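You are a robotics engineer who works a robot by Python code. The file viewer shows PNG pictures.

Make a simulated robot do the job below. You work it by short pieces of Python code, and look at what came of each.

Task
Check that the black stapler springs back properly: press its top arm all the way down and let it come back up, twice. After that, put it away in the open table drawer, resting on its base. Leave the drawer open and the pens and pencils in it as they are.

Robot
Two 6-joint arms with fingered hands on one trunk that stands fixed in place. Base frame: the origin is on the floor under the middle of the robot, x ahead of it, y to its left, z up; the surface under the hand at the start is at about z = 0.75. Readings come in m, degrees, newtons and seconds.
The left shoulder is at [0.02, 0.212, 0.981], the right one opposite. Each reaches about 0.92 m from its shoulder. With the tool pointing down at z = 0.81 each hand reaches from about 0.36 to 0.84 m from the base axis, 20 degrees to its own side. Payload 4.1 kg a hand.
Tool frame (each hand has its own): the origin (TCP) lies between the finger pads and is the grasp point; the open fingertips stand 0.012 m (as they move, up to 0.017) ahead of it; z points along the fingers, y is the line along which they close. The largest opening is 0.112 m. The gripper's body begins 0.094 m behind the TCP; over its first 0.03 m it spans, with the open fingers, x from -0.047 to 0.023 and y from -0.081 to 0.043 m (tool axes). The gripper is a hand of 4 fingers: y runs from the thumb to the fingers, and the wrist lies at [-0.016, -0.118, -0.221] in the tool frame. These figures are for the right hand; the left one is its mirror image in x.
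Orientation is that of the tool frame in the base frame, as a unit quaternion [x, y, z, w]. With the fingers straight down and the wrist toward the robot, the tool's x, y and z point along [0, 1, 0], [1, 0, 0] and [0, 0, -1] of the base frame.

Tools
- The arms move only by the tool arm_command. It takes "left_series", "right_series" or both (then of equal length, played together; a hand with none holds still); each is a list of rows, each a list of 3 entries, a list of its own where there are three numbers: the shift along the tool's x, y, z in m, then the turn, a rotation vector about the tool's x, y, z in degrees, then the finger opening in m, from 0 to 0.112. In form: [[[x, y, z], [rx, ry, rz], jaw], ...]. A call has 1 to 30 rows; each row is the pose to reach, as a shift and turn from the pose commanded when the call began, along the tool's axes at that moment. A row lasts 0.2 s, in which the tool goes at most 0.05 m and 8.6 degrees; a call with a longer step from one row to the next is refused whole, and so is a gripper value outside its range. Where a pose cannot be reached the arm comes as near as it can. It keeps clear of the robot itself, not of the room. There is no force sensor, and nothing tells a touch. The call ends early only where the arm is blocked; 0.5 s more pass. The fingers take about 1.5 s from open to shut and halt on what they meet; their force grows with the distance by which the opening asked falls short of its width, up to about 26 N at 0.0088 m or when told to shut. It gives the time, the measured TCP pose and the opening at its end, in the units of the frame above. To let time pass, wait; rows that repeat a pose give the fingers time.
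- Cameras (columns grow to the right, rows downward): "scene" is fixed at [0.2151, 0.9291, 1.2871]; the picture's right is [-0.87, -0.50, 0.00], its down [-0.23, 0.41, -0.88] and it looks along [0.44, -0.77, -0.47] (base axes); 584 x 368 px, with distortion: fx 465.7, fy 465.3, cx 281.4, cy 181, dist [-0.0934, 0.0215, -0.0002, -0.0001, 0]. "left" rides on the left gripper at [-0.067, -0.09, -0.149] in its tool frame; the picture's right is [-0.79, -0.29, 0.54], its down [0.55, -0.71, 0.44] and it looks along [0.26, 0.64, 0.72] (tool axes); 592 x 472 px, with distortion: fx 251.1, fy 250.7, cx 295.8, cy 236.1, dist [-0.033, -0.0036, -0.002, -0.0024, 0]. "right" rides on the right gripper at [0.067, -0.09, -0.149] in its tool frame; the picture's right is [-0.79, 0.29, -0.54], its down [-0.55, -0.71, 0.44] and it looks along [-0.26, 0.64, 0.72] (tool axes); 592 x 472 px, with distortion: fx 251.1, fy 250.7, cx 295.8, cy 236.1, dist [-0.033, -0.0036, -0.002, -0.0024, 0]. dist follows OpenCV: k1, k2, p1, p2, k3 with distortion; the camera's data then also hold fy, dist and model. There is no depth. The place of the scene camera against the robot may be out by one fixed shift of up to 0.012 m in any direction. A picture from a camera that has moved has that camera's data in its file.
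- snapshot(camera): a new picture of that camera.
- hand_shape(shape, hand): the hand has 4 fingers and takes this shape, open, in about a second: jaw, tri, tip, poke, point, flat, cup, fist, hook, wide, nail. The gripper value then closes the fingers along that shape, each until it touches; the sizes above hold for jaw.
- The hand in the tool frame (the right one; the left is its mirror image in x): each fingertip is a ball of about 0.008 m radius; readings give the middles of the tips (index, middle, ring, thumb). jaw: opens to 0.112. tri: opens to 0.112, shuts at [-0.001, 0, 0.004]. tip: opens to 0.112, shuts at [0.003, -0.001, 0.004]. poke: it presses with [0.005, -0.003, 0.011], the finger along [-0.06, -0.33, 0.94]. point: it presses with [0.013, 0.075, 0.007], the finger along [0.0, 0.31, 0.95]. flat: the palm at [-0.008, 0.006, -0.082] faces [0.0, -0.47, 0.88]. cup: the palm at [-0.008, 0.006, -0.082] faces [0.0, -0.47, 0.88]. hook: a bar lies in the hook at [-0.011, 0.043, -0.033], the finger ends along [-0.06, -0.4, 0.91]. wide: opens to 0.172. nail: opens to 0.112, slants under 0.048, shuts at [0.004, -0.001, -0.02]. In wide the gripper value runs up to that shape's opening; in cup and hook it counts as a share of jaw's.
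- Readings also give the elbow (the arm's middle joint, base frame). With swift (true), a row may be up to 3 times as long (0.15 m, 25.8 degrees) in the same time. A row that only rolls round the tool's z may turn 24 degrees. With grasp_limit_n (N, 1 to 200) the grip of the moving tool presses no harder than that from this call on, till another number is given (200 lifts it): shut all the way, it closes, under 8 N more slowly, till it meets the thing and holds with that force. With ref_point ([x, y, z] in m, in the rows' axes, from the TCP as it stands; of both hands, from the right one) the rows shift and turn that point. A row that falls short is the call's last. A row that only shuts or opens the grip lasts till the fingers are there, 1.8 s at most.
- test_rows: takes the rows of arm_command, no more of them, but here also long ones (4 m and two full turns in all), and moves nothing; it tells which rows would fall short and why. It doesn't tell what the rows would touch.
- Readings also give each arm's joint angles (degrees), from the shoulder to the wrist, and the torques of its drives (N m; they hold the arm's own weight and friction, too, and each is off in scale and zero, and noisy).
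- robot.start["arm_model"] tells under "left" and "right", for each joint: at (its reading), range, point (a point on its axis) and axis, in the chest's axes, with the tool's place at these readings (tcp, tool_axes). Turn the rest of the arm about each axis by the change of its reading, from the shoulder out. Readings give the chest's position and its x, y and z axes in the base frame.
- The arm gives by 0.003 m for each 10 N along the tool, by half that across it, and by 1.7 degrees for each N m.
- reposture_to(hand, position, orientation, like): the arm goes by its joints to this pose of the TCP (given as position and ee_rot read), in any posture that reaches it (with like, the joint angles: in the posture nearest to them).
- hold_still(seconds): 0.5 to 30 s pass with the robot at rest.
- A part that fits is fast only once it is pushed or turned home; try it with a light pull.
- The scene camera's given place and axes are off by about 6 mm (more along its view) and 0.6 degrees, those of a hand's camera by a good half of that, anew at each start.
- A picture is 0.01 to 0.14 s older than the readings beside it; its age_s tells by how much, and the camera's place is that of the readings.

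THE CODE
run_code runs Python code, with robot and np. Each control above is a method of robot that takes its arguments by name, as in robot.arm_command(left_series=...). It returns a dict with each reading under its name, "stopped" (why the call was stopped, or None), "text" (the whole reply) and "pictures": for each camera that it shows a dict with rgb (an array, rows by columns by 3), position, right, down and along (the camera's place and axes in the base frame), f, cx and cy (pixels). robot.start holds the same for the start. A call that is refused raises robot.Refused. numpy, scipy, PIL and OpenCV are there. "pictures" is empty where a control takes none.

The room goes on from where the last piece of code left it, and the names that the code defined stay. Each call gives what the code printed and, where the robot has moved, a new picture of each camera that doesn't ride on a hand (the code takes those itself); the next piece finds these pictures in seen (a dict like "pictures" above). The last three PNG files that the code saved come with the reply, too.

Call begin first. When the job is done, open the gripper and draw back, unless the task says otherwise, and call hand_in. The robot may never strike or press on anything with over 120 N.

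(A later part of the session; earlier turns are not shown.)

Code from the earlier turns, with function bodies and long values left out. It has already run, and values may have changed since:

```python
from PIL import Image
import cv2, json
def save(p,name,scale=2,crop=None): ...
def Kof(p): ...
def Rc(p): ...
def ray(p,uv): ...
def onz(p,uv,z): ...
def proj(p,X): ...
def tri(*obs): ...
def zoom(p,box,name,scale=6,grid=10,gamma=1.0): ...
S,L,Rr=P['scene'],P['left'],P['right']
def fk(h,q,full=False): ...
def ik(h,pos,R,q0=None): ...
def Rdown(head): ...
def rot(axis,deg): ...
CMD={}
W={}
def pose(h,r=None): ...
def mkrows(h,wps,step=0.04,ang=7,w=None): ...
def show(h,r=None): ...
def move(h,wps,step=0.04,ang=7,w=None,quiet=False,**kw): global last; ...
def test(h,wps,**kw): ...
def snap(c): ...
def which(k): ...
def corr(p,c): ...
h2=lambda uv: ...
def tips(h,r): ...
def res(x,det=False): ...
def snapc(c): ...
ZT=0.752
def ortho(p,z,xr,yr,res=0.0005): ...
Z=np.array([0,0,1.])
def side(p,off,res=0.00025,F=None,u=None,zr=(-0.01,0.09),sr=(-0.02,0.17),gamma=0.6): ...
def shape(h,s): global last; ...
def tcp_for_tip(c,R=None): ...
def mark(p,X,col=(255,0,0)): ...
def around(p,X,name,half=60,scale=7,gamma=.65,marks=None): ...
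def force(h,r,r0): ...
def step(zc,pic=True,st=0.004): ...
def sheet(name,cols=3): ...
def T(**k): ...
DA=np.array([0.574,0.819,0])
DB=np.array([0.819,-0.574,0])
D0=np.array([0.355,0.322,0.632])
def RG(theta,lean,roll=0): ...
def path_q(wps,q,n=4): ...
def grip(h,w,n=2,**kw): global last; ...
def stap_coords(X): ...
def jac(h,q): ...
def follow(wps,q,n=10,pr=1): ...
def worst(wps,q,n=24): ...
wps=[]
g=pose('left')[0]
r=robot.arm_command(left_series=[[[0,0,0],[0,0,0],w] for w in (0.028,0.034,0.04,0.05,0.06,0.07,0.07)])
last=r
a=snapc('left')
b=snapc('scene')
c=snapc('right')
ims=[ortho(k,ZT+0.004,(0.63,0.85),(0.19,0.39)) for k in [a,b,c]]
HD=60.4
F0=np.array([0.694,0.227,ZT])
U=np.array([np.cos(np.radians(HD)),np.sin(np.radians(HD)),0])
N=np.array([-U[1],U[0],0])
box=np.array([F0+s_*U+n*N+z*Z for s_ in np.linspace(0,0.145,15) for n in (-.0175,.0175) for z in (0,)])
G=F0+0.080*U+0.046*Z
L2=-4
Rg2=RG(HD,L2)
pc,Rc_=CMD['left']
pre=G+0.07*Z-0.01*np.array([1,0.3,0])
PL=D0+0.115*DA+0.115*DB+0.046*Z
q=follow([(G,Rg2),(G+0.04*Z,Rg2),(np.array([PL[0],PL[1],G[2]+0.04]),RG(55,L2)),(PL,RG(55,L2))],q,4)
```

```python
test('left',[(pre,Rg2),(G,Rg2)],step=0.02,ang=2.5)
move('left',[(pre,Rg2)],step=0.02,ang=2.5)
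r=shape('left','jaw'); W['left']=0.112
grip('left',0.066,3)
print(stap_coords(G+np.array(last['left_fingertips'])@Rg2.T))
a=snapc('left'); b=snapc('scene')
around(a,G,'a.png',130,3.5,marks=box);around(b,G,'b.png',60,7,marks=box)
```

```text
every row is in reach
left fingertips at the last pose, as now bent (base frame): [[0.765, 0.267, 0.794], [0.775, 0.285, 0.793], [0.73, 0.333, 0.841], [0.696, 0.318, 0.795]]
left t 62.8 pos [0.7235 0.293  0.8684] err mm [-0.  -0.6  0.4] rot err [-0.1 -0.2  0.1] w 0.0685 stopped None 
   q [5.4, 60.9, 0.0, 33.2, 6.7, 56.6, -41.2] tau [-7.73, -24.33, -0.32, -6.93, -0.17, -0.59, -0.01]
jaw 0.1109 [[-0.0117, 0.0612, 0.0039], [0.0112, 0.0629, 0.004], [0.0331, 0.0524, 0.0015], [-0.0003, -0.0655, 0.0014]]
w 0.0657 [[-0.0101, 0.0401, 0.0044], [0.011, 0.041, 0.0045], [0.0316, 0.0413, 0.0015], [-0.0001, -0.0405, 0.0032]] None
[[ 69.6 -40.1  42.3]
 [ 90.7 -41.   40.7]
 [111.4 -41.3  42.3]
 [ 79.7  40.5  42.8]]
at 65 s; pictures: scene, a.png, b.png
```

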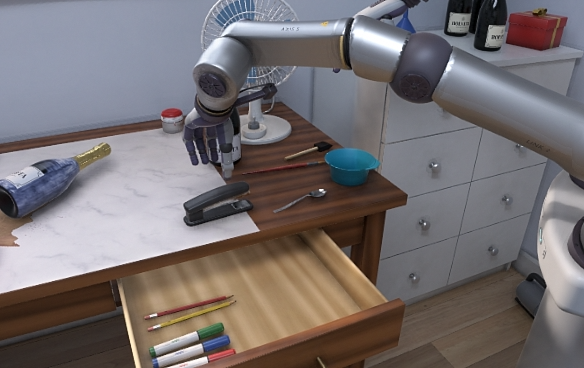

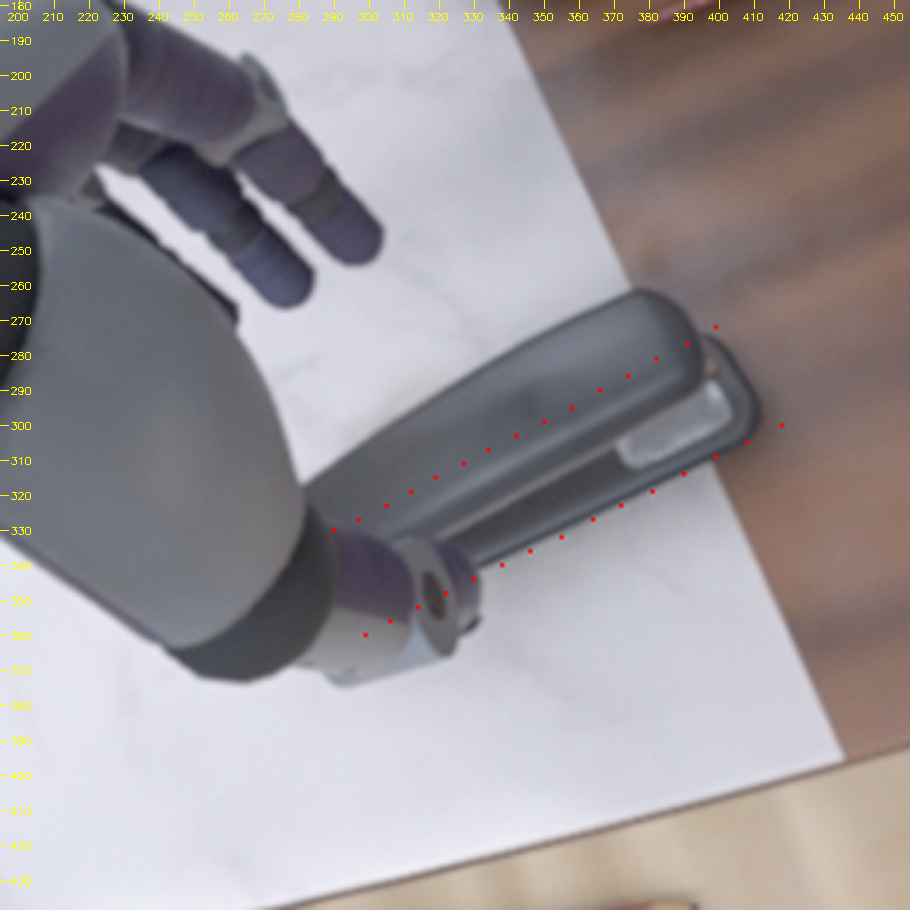

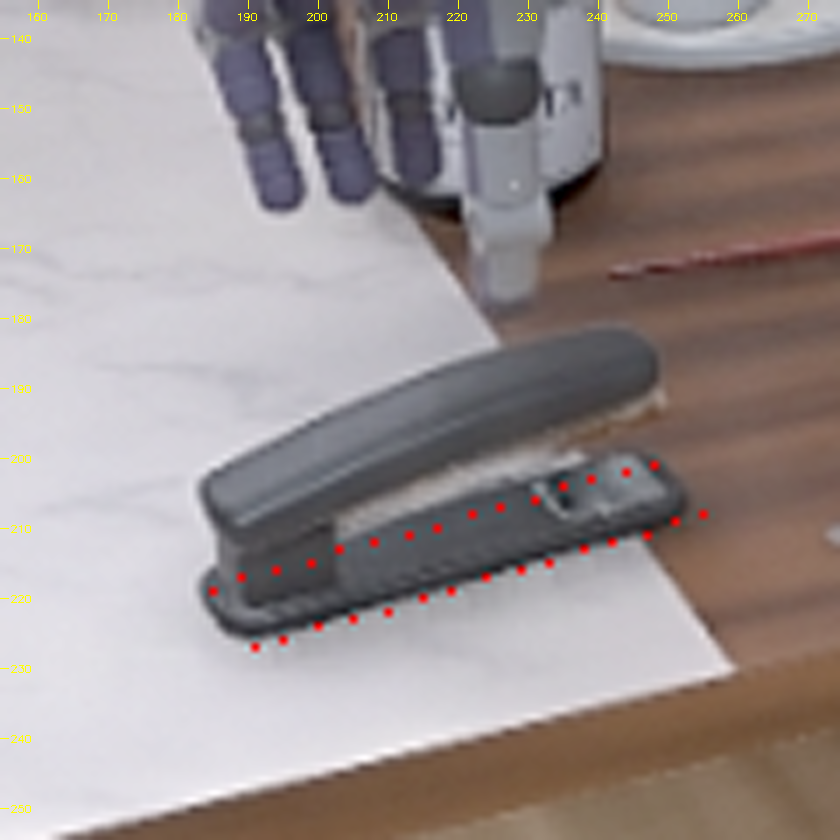

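```python
G=F0+0.080*U+0.0465*Z
move('left',[(G+0.03*Z,Rg2),(G,Rg2)],step=0.012)
print(stap_coords(tips('left',last)))
grip('left',0.044,3)
r=grip('left',0.0,4,grasp_limit_n=8)
print(stap_coords(tips('left',last)))
r=grip('left',0.0,4,grasp_limit_n=20)
print(stap_coords(tips('left',last)))
a0=snapc('left'); b=snapc('scene'); c=snapc('right')
around(a0,G,'a.png',130,3.5,marks=box);around(b,G,'b.png',60,7,marks=box);around(c,G,'c.png',60,7,marks=box)
```

```text
left t 67.0 pos [0.7334 0.2959 0.7986] err mm [-0.1 -0.7  0.1] rot err [ 0.  -0.1  0.2] w 0.0659 stopped None 
   q [7.7, 67.9, 0.0, 30.2, 8.5, 53.0, -44.7] tau [-8.01, -25.8, -0.26, -6.83, -0.17, -0.74, 0.0]
[[ 69.1 -40.4  43. ]
 [ 90.2 -41.2  41.4]
 [110.9 -41.4  43. ]
 [ 79.3  41.7  43.3]]
w 0.0436 [[-0.0097, 0.0289, 0.0041], [0.0112, 0.0305, 0.0043], [0.0304, 0.0315, 0.001], [0.0001, -0.0298, 0.0025]] None
w 0.0347 [[-0.0076, 0.024, 0.004], [0.0109, 0.0249, 0.0046], [0.031, 0.0259, -0.0003], [0.0002, -0.0232, 0.0031]] None
[[ 71.3 -24.7  43.1]
 [ 89.7 -25.6  41.2]
 [110.1 -26.6  44.7]
 [ 79.1  22.5  43.3]]
w 0.0319 [[-0.0076, 0.024, 0.004], [0.0109, 0.0249, 0.0046], [0.0308, 0.0247, -0.0006], [0.0006, -0.022, 0.0026]] None
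[[ 71.4 -24.4  43.2]
 [ 89.8 -25.3  41.3]
 [110.  -25.1  45.1]
 [ 79.7  21.6  43.9]]
at 71 s; pictures: scene, a.png, b.png, c.png
```

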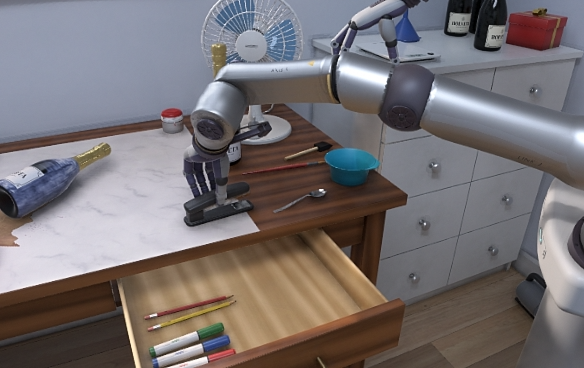

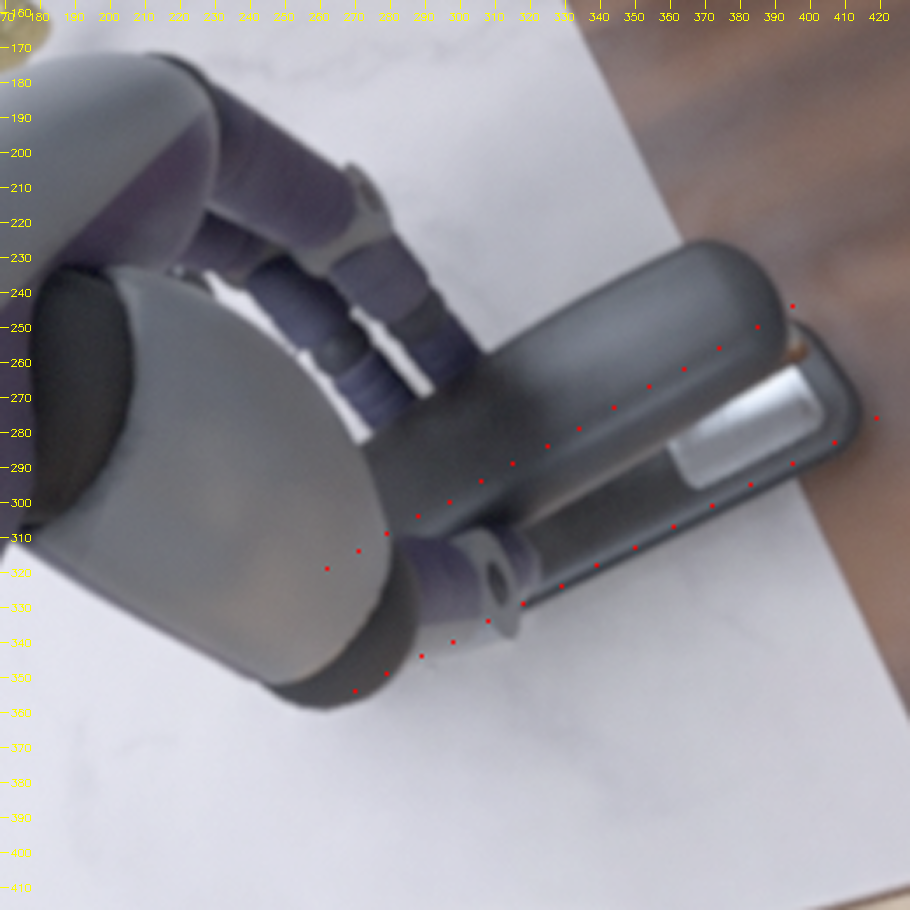

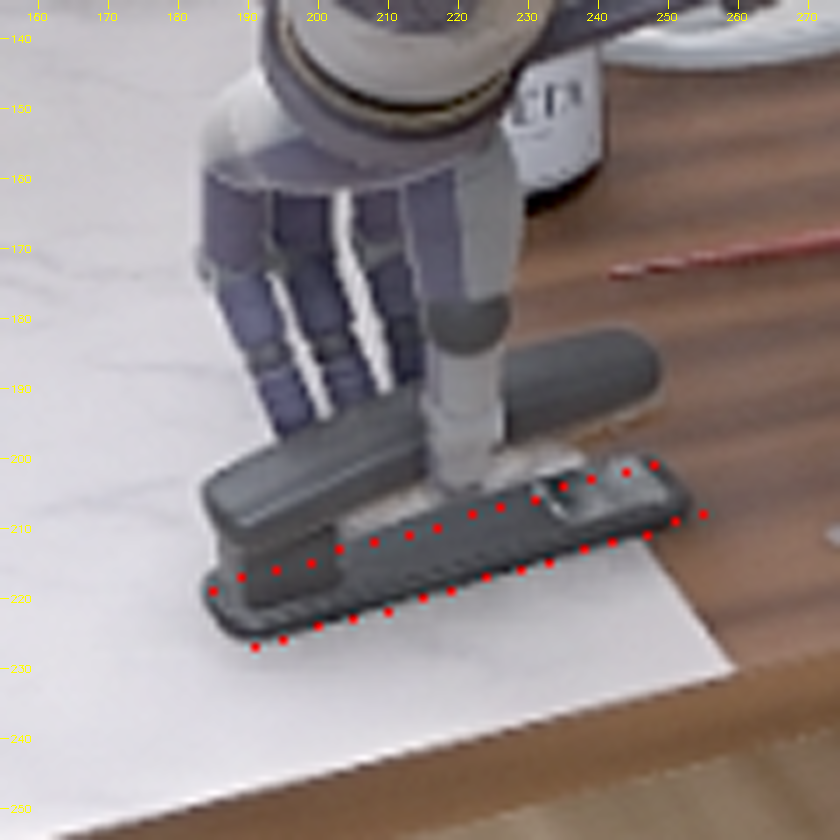

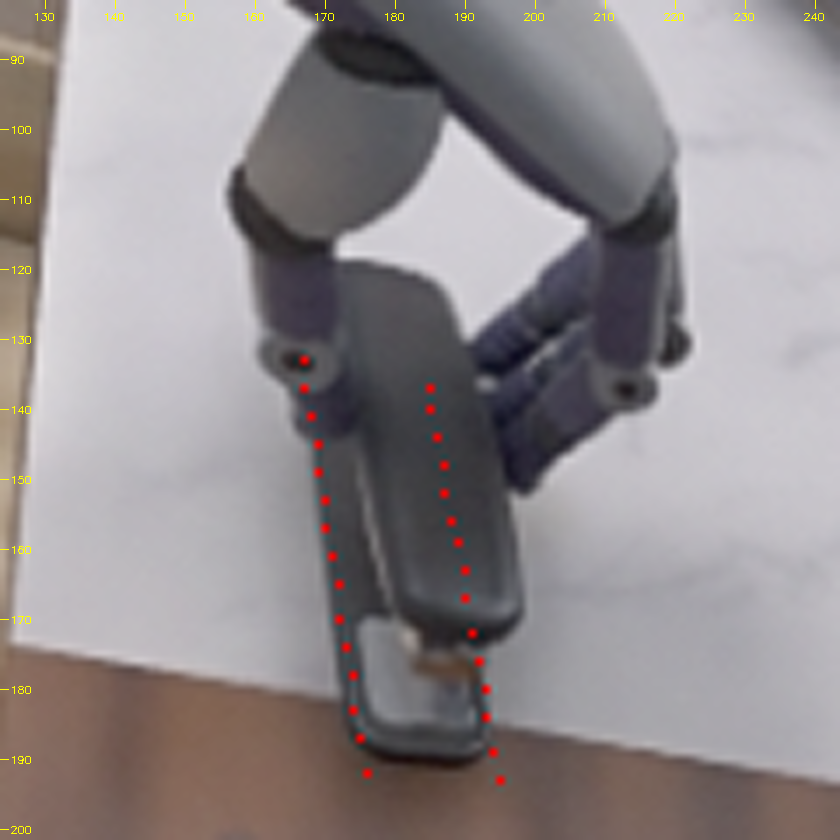

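```python
pG,RGm=pose('left'); boxT=(box-pG)@RGm
def boxW(): 
    p,R=pose('left'); return p+boxT@R.T
def cmp(*ps,name='a.png'):
    Image.fromarray(np.hstack([cv2.resize((((x['rgb'][200:370,260:440])/255.)**.65*255).astype(np.uint8),None,fx=4,fy=4,interpolation=cv2.INTER_CUBIC) for x in ps])).save(name)
move('left',[(G+0.02*Z-[0.003,0,0],Rg2)],step=0.004)
last=robot.hold_still(seconds=1.5); print(last['left_width'],last['left_fingertips'])
a=snapc('left'); b=snapc('scene'); c=snapc('right')
cmp(a0,a)
around(b,G,'b.png',60,7,marks=boxW());around(c,G,'c.png',60,7,marks=boxW())
```

```text
left t 72.6 pos [0.73   0.2959 0.8188] err mm [-0.5 -0.7  0.3] rot err [-0.  -0.   0.1] w 0.0316 stopped None 
   q [7.1, 65.6, 0.0, 31.6, 8.0, 53.7, -43.8] tau [-8.56, -27.17, -0.18, -7.53, -0.15, -0.84, 0.05]
0.0315 [[-0.0076, 0.024, 0.004], [0.0109, 0.0249, 0.0046], [0.0308, 0.0247, -0.0006], [0.0006, -0.022, 0.0026]]
at 74 s; pictures: scene, a.png, b.png, c.png
```

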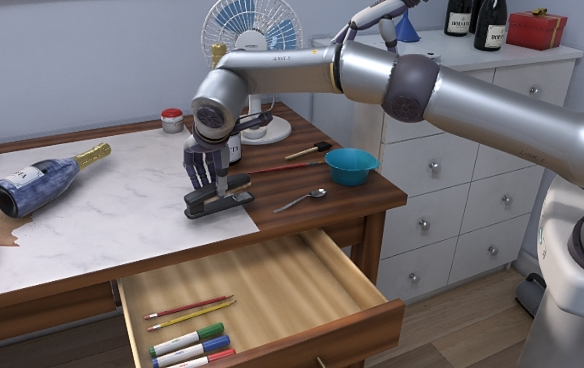

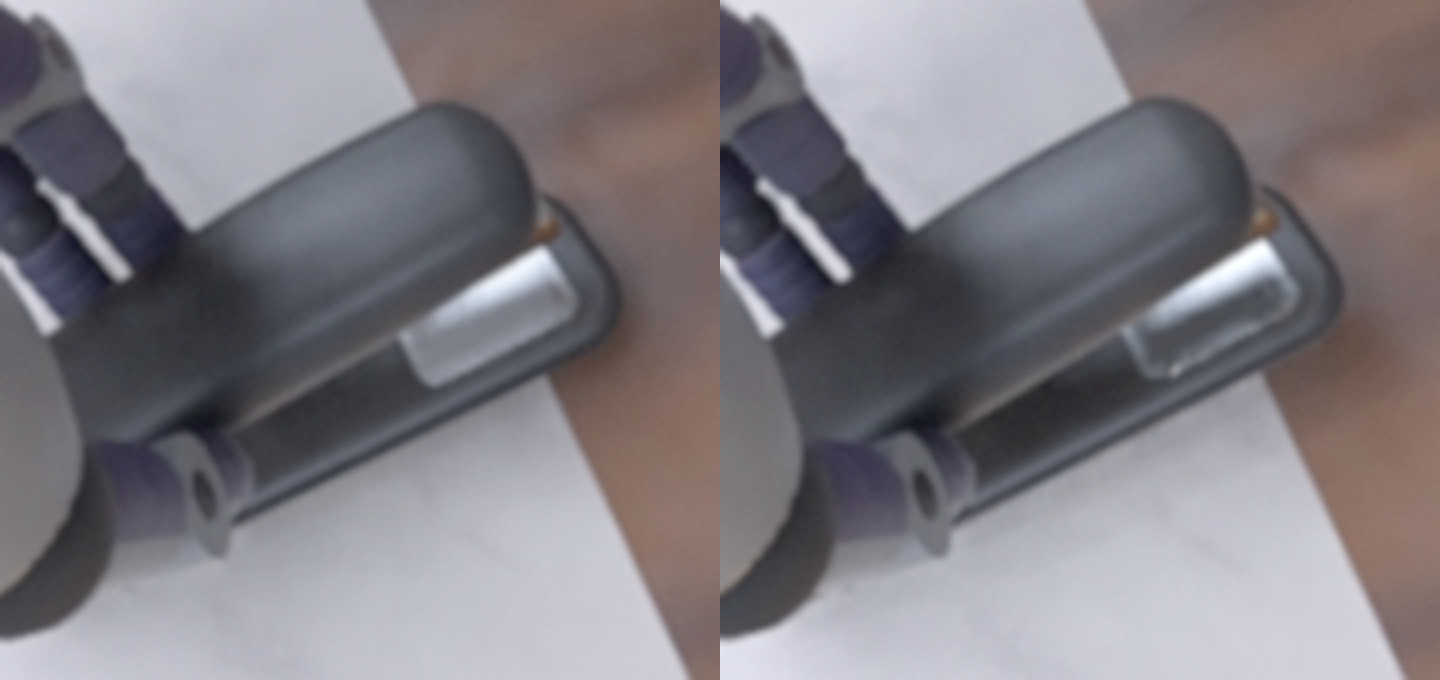

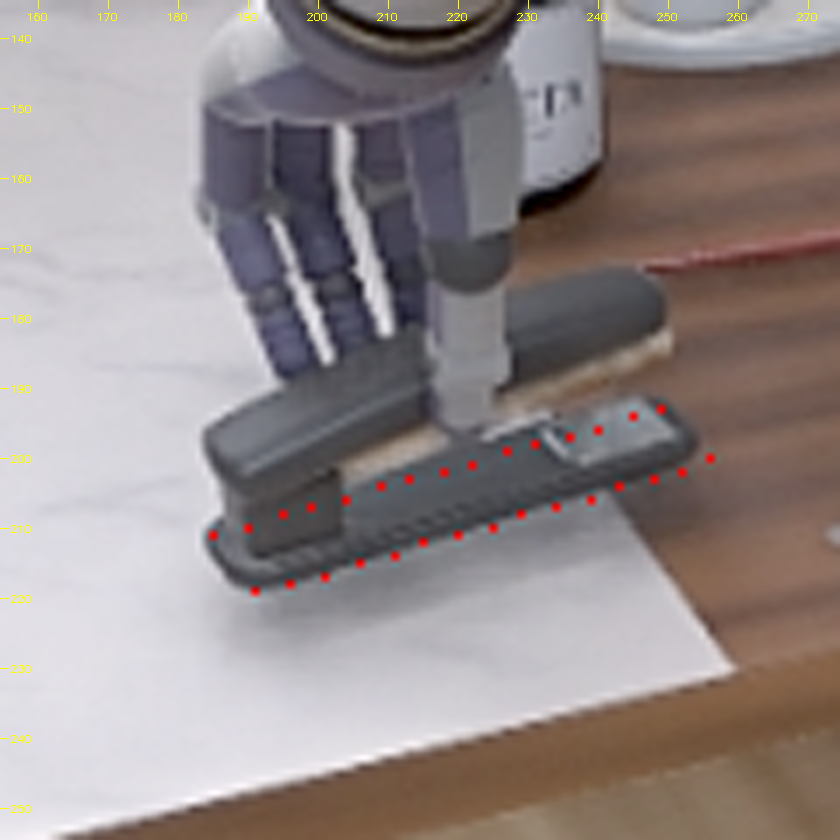

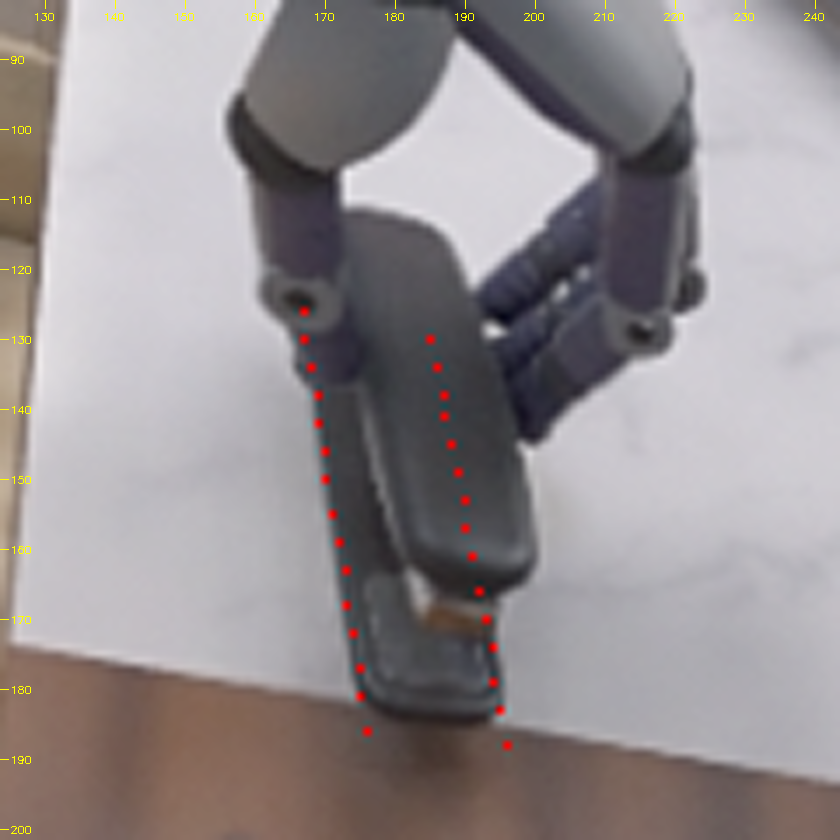

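```python
Rp=RG(55,L2)
PL=D0+0.125*DA+0.115*DB+0.0465*Z
zc=G[2]+0.035
wp=[(np.array([0.72,0.298,zc]),Rg2),(np.array([PL[0],PL[1],zc]),Rp)]
test('left',wp+[(PL,Rp)],step=0.02)
move('left',wp,step=0.014)
print(last['left_width'])
a=snapc('left'); b=snapc('scene'); c=snapc('right')
foot=boxW(); foot[:,2]=0.632
save(mark(a,foot),'a.png'); save(mark(b,foot),'b.png'); save(mark(c,foot),'c.png')
```

```text
every row is in reach
left fingertips at the last pose, as now bent (base frame): [[0.536, 0.338, 0.675], [0.548, 0.353, 0.674], [0.559, 0.369, 0.676], [0.503, 0.371, 0.675]]
left t 77.9 pos [0.522  0.3586 0.8338] err mm [1.1 0.2 0.3] rot err [-0.1  0.1  0.2] w 0.0315 stopped None 
   q [18.6, 31.5, 0.0, 92.2, 24.8, 34.1, -74.9] tau [-5.92, -19.75, -0.12, -6.46, 0.05, -0.03, 0.1]
0.0315
at 78 s; pictures: scene, a.png, b.png, c.png
```

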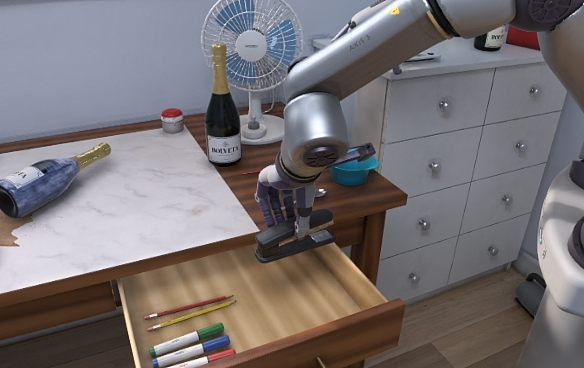

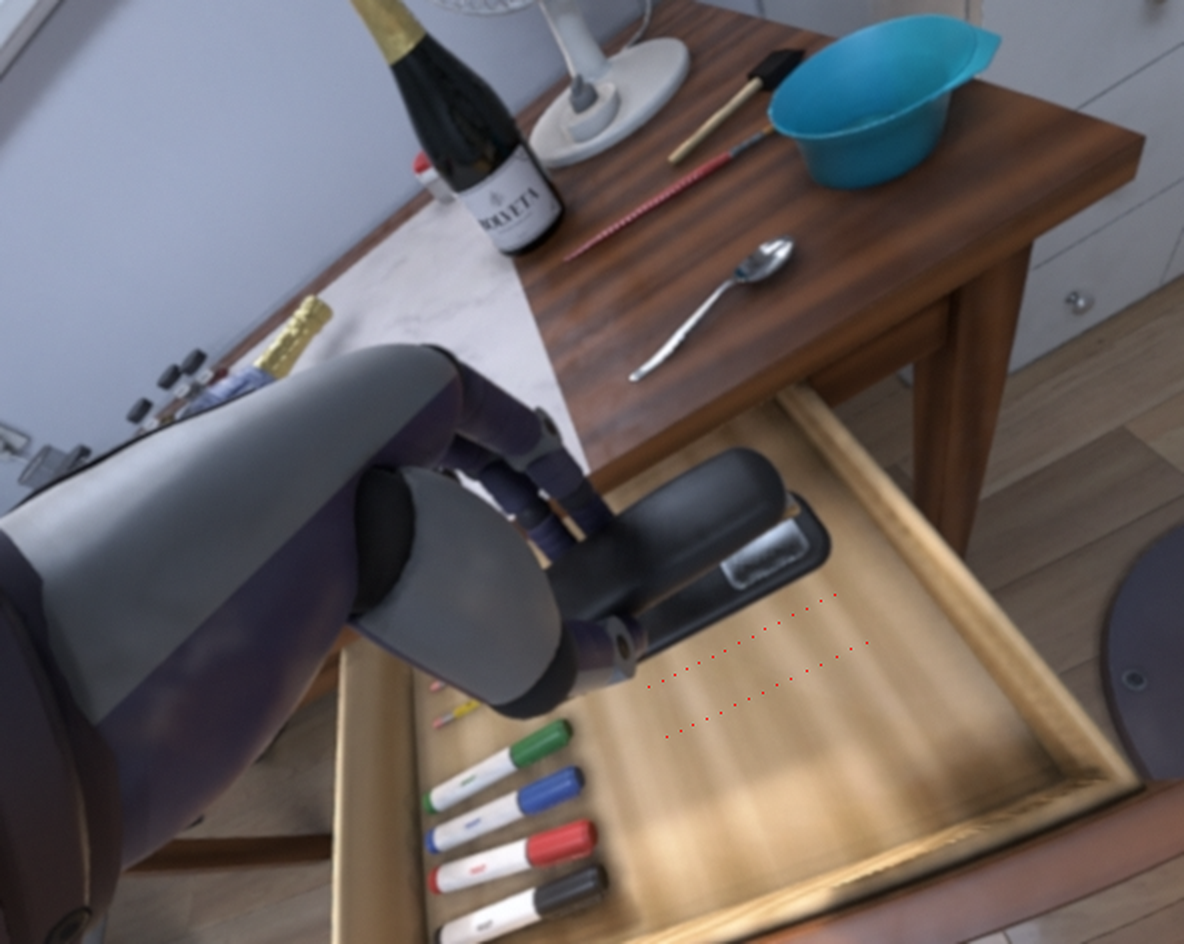

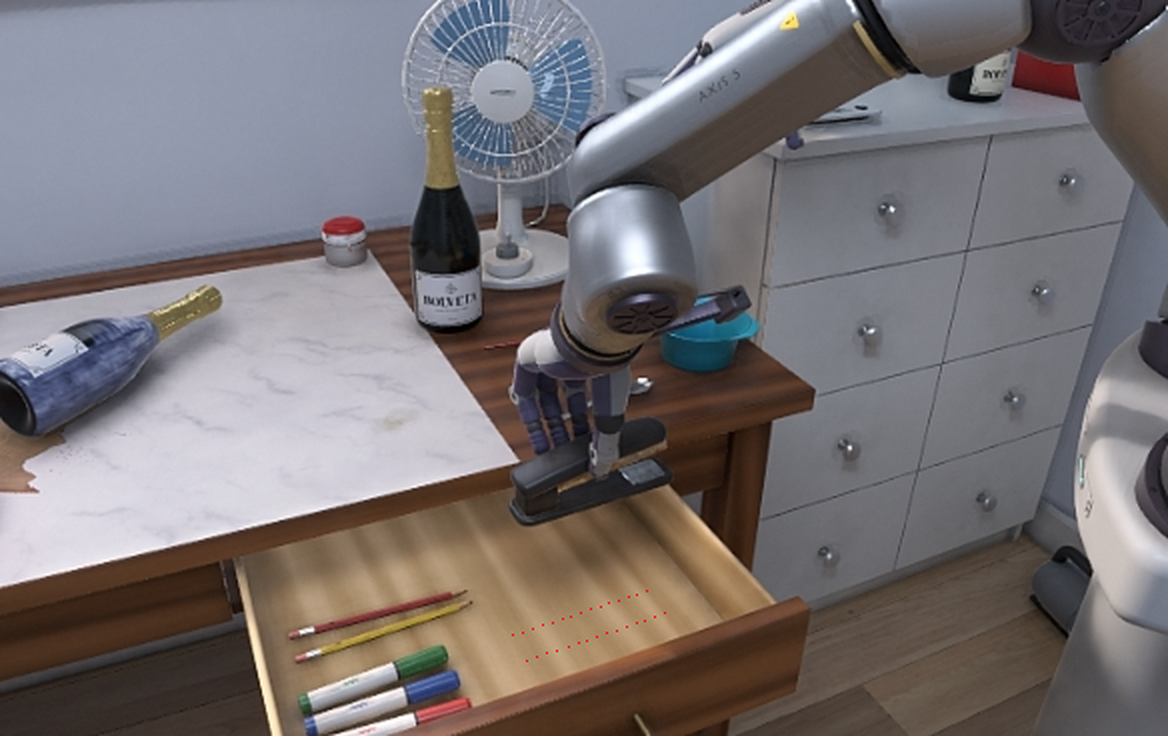

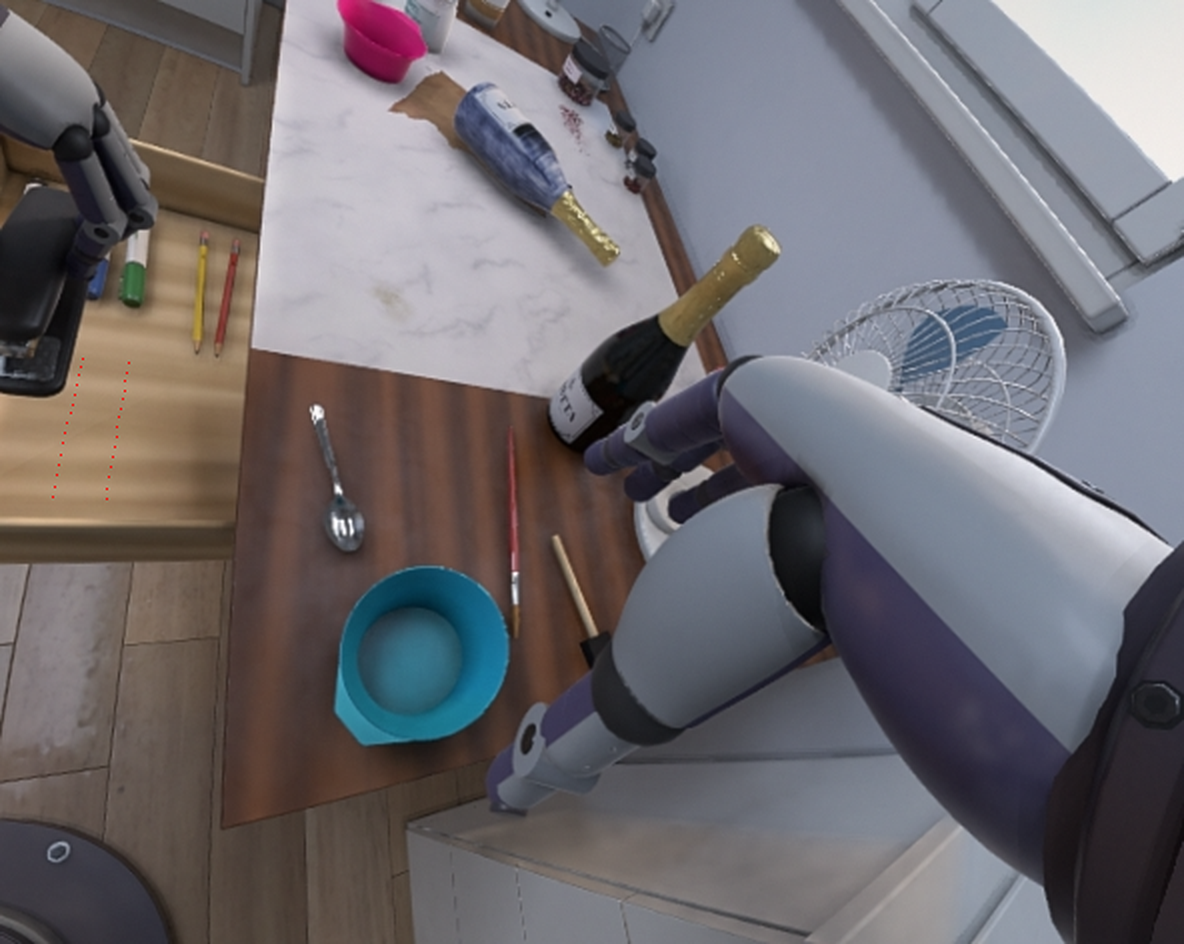

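```python
move('left',[(PL+0.015*Z,Rp)],step=0.014)
REF=last
ims=[snapc('left')]; ss=[snapc('scene')]
for dz in [0.007,0.003,0.0]:
    r=move('left',[(PL+dz*Z,Rp)],step=0.003,quiet=True)
    print(dz,pose('left')[0],force('left',r,REF),r['left_width'])
    ims.append(snapc('left')); ss.append(snapc('scene'))
def grid(ps,box_,sc,name,cols=2,g=.65):
    x0,y0,x1,y1=box_
    L_=[cv2.resize((((x['rgb'][y0:y1,x0:x1])/255.)**g*255).astype(np.uint8),None,fx=sc,fy=sc,interpolation=cv2.INTER_CUBIC) for x in ps]
    L_+=[np.zeros_like(L_[0])]*((-len(L_))%cols)
    Image.fromarray(np.vstack([np.hstack(L_[i:i+cols]) for i in range(0,len(L_),cols)])).save(name)
grid(ims,(290,210,440,350),4,'a.png'); grid(ss,(240,260,350,345),6,'b.png',g=.8)
```

```text
left t 80.3 pos [0.5221 0.3584 0.6924] err mm [ 1.2  0.  -1.1] rot err [ 0.1 -0.1  0.2] w 0.0315 stopped None 
   q [24.9, 47.4, 0.0, 89.4, 40.4, 25.4, -97.8] tau [-5.99, -22.72, -0.18, -5.06, 0.35, 0.36, 0.01]
0.007 [0.5213 0.3586 0.6845] [-0.2  0.3  0.8] 0.0316
0.003 [0.5215 0.3577 0.6804] [0.5 0.3 0.3] 0.0316
0.0 [0.5227 0.3586 0.6784] [-0.1  0.3  1.6] 0.0316
at 83 s; pictures: scene, a.png, b.png
```

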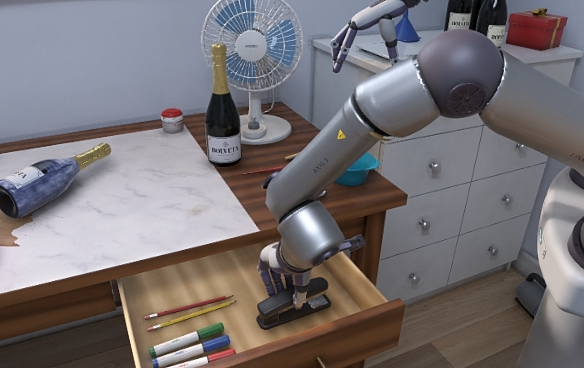

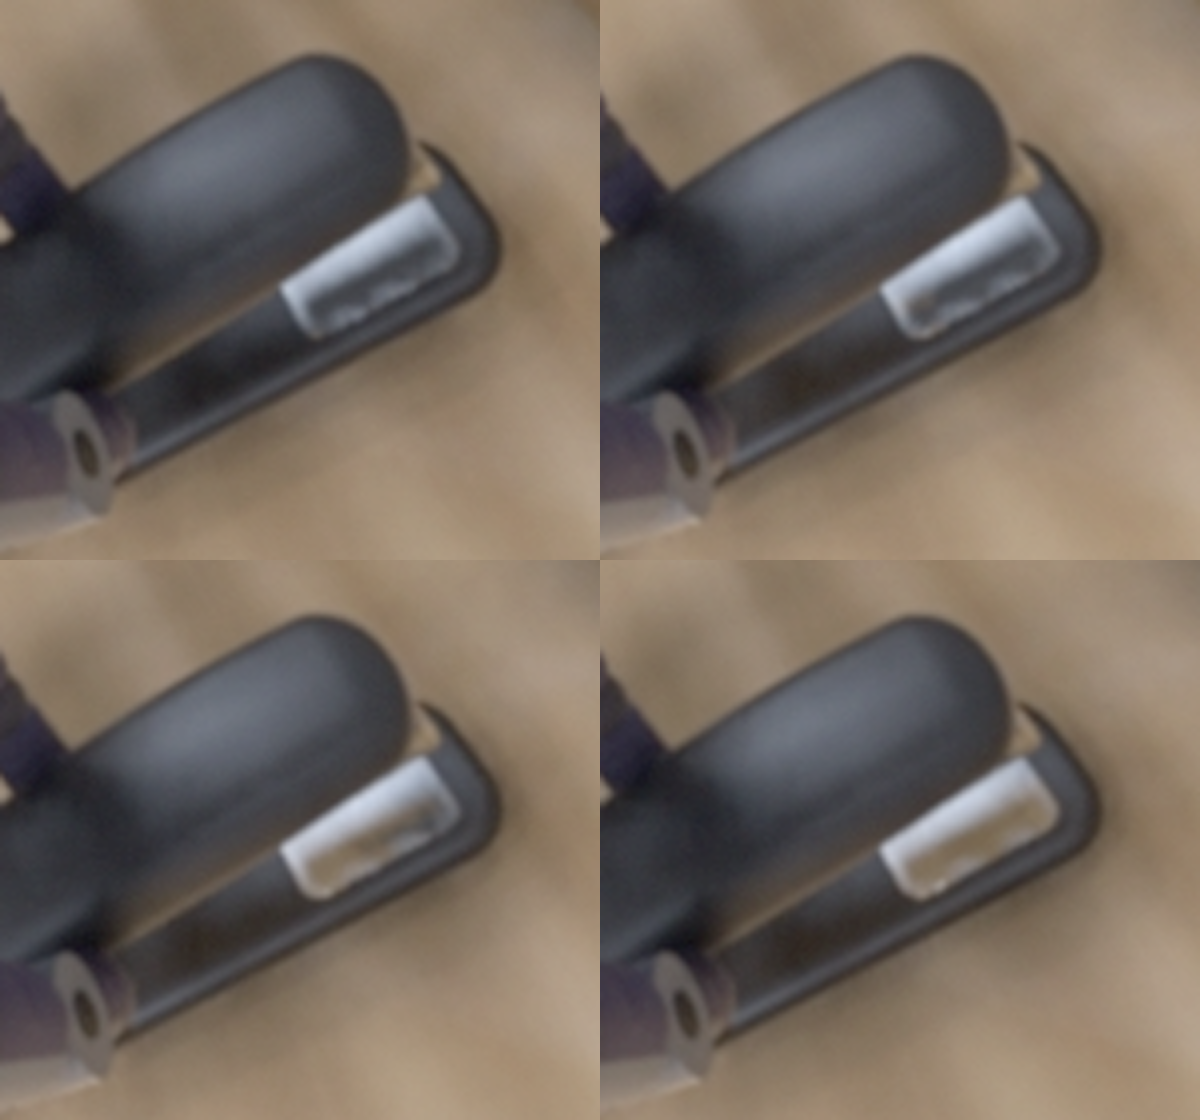

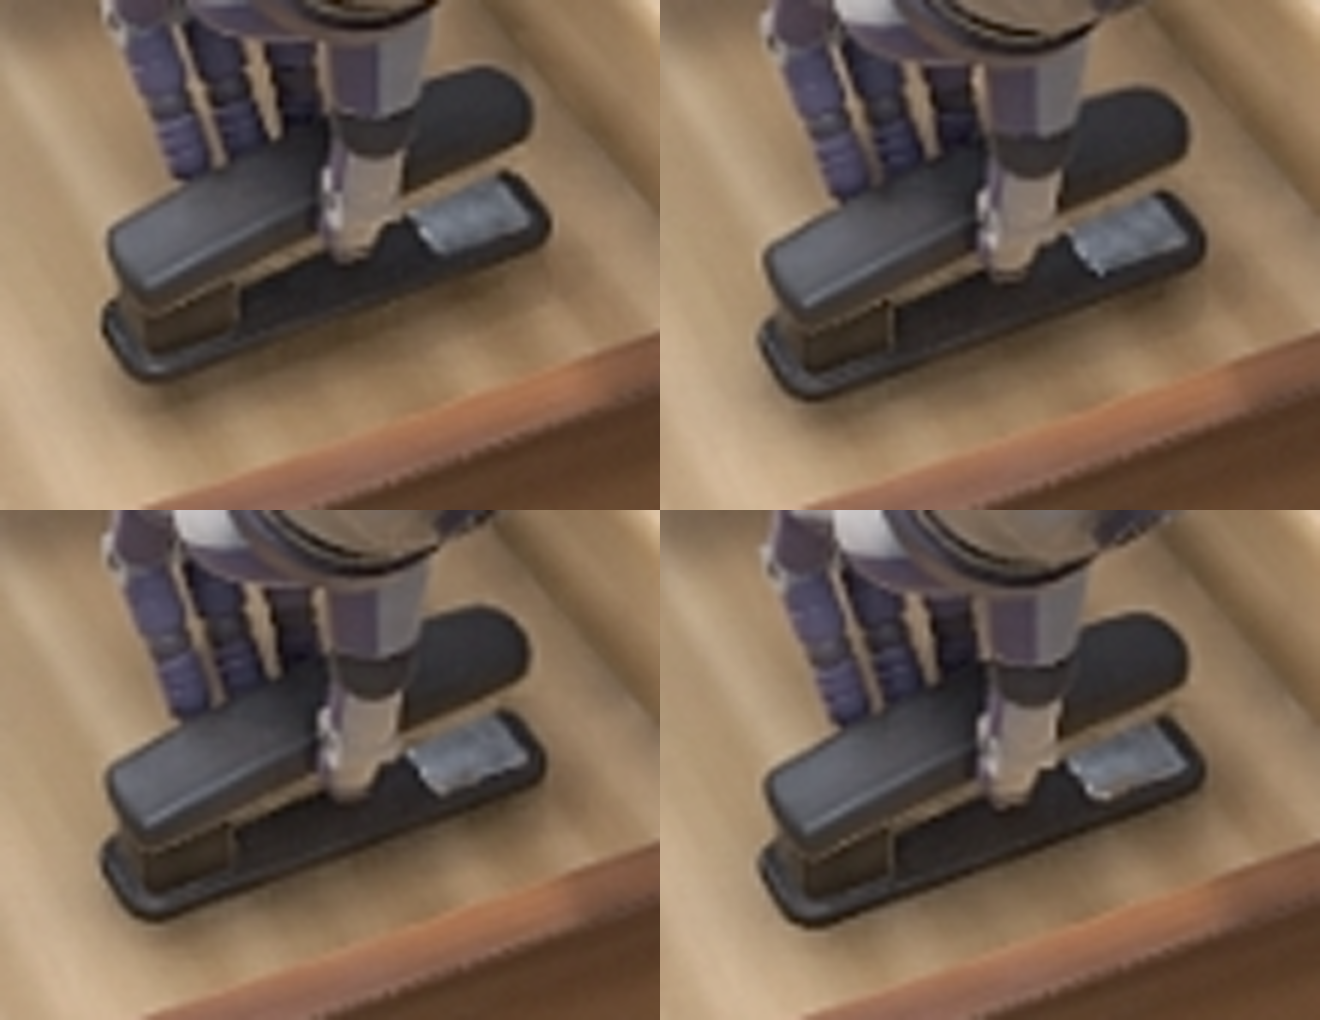

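```python
ims=ims[-1:]; ss=ss[-1:]
for dz in [-0.0025,-0.005,-0.007]:
    r=move('left',[(PL+dz*Z,Rp)],step=0.003,quiet=True)
    F=force('left',r,REF)
    print(dz,pose('left')[0],((pose('left')[0]-CMD['left'][0])*1000).round(1),F,r['left_width'])
    ims.append(snapc('left')); ss.append(snapc('scene'))
    if F[2]>3.5: break
grid(ims,(290,210,440,350),4,'a.png'); grid(ss,(240,260,350,345),6,'b.png',g=.8)
```

```text
-0.0025 [0.5215 0.3583 0.6768] [ 0.6 -0.1  0.8] [-1.2 -1.1  5.3] 0.0319
at 83 s; pictures: scene, a.png, b.png
```

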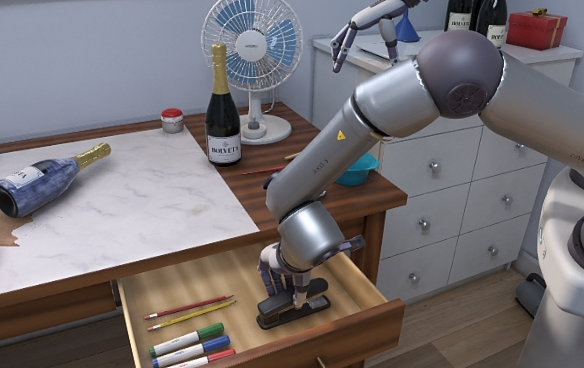

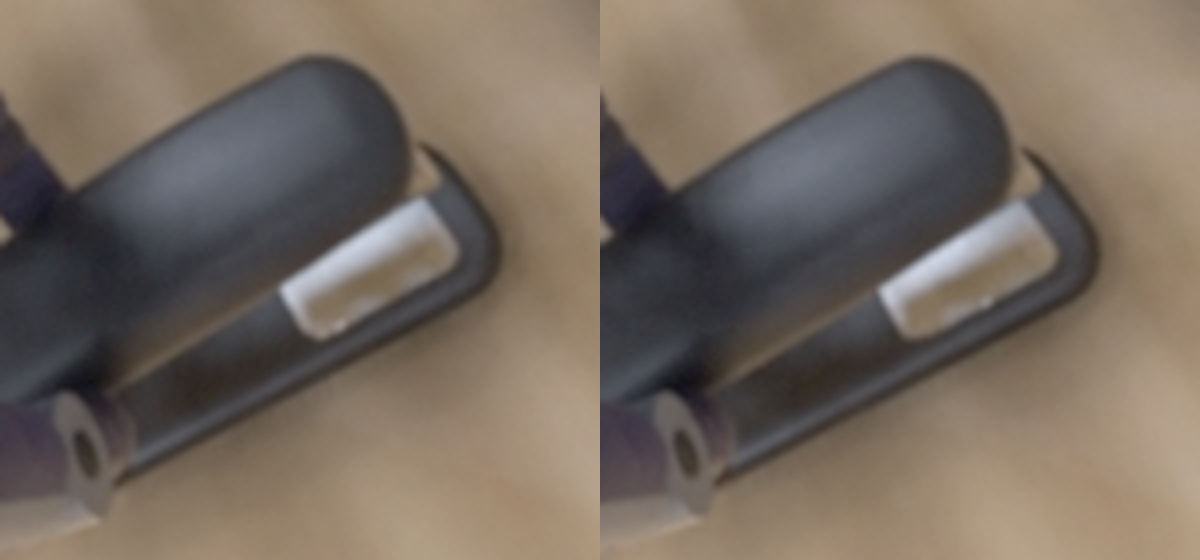

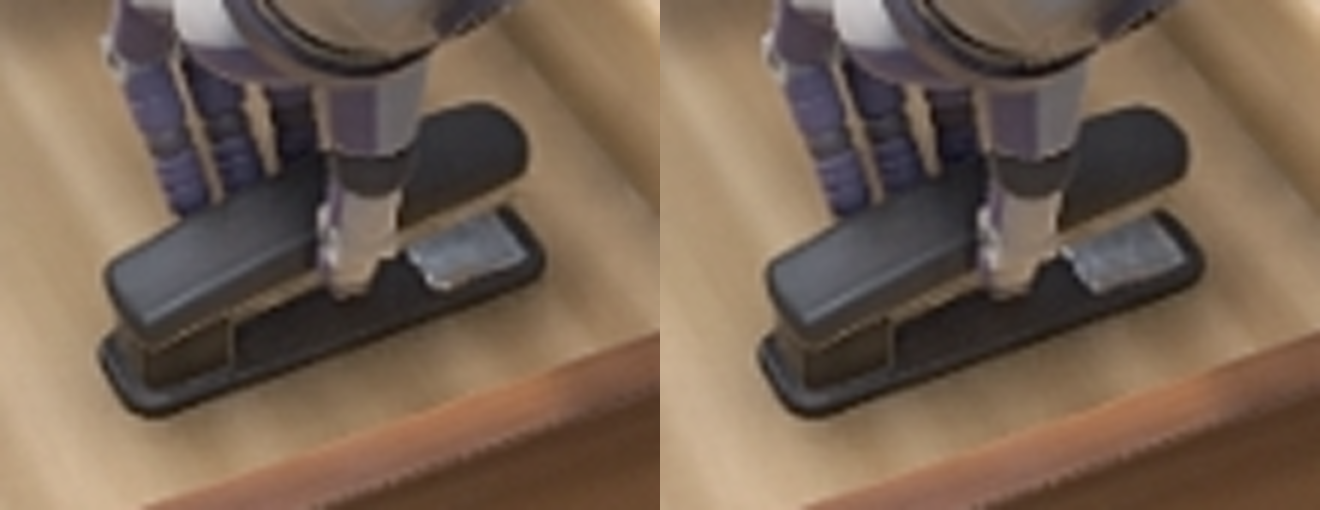

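```python
r=robot.arm_command(left_series=[[[0,0,0],[0,0,0],w] for w in (0.030,0.036,0.042,0.05,0.062,0.062)]); last=r; W['left']=0.062
print(r['left_width'],r['left_fingertips'])
assert r['left_width']>0.055
pc,Rc_=CMD['left']
move('left',[(pc+0.04*Z,Rc_)],step=0.01)
move('left',[(pc+0.20*Z,Rc_)],step=0.025)
a=snapc('left'); b=snapc('scene'); c=snapc('right')
save(a,'a.png'); save(b,'b.png')
```

```text
0.0598 [[-0.01, 0.0382, 0.0048], [0.0105, 0.0383, 0.0046], [0.0323, 0.0393, -0.0003], [0.0003, -0.0393, 0.0036]]
left t 86.9 pos [0.5205 0.3587 0.7156] err mm [-0.4  0.3 -0.4] rot err [ 0.1 -0.2  0.1] w 0.0598 stopped None 
   q [23.9, 44.3, 0.0, 90.7, 37.9, 26.2, -94.2] tau [-6.1, -20.41, -0.3, -4.63, 0.06, 0.24, 0.08]
left t 88.7 pos [0.5217 0.3581 0.8758] err mm [ 0.8 -0.3 -0.2] rot err [ 0.2 -0.1  0.1] w 0.0596 stopped None 
   q [16.4, 27.5, 0.0, 91.3, 21.0, 37.6, -69.1] tau [-5.09, -17.83, -0.22, -6.47, 0.0, -0.11, 0.02]
at 89 s; pictures: scene, a.png, b.png
```

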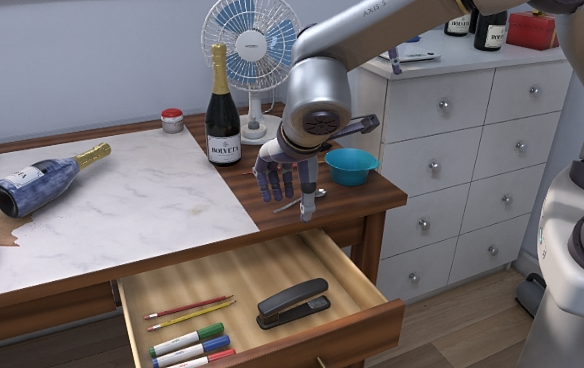

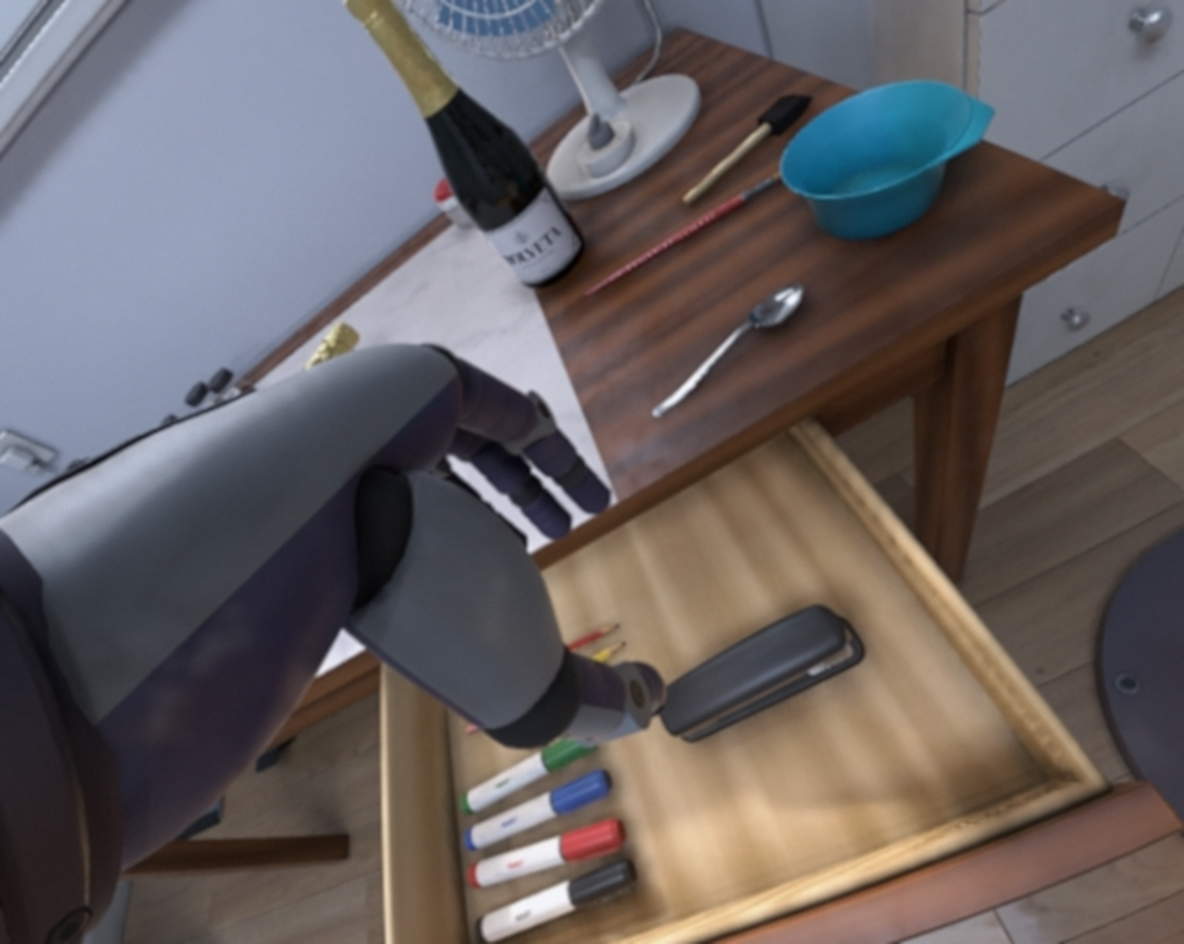

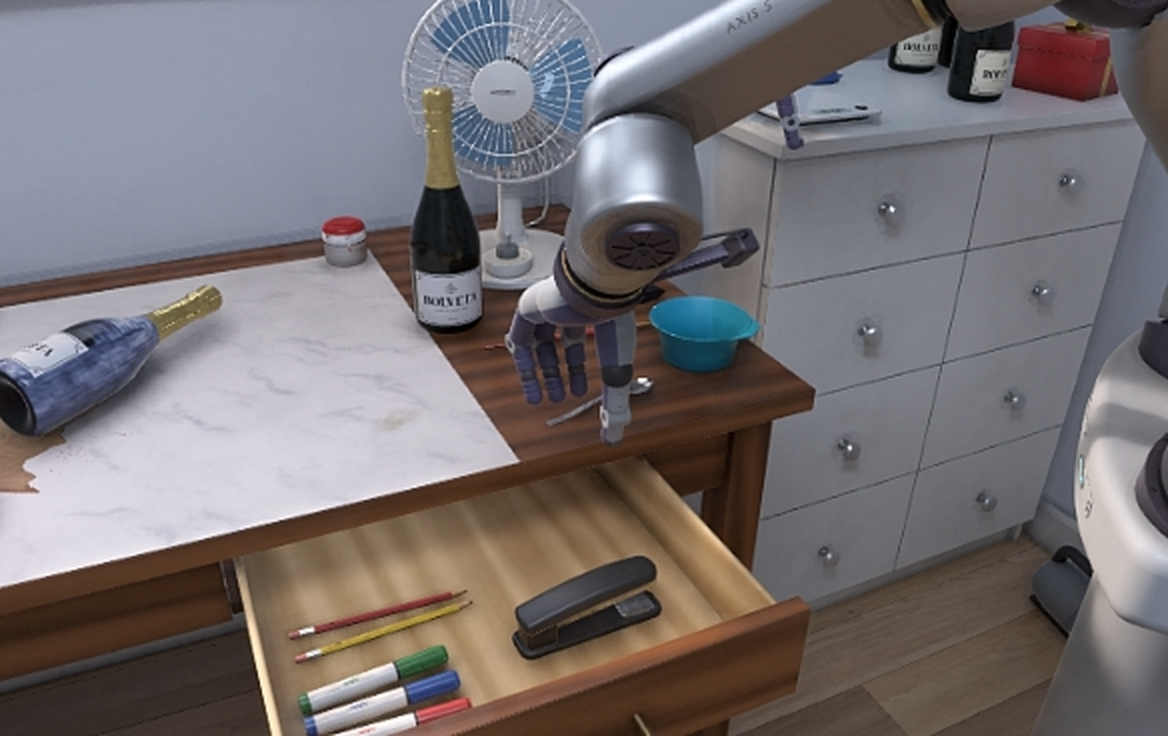

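```python
move('left',[(np.array([0.43,0.39,1.03]),Rdown(-10))],step=0.03,ang=5,w=0.112)
last=robot.hold_still(seconds=1.5)
b=snapc('scene'); a=snapc('left')
d=np.abs(cv2.GaussianBlur(b['rgb'],(3,3),0).astype(int)-cv2.GaussianBlur(S['rgb'],(3,3),0).astype(int)).max(2)
Image.fromarray(cv2.resize(np.clip(d*4,0,255).astype(np.uint8),None,fx=2,fy=2)).save('a.png'); save(a,'b.png')
```

```text
left t 90.6 pos [0.4307 0.3897 1.0312] err mm [ 0.7 -0.3  1.2] rot err [-0.1 -0.1  0.2] w 0.1059 stopped None 
   q [8.9, -1.2, 0.0, 109.6, -8.3, 33.8, -20.0] tau [-2.44, -9.13, -0.11, -7.49, -0.58, -0.87, 0.0]
at 92 s; pictures: scene, a.png, b.png
```

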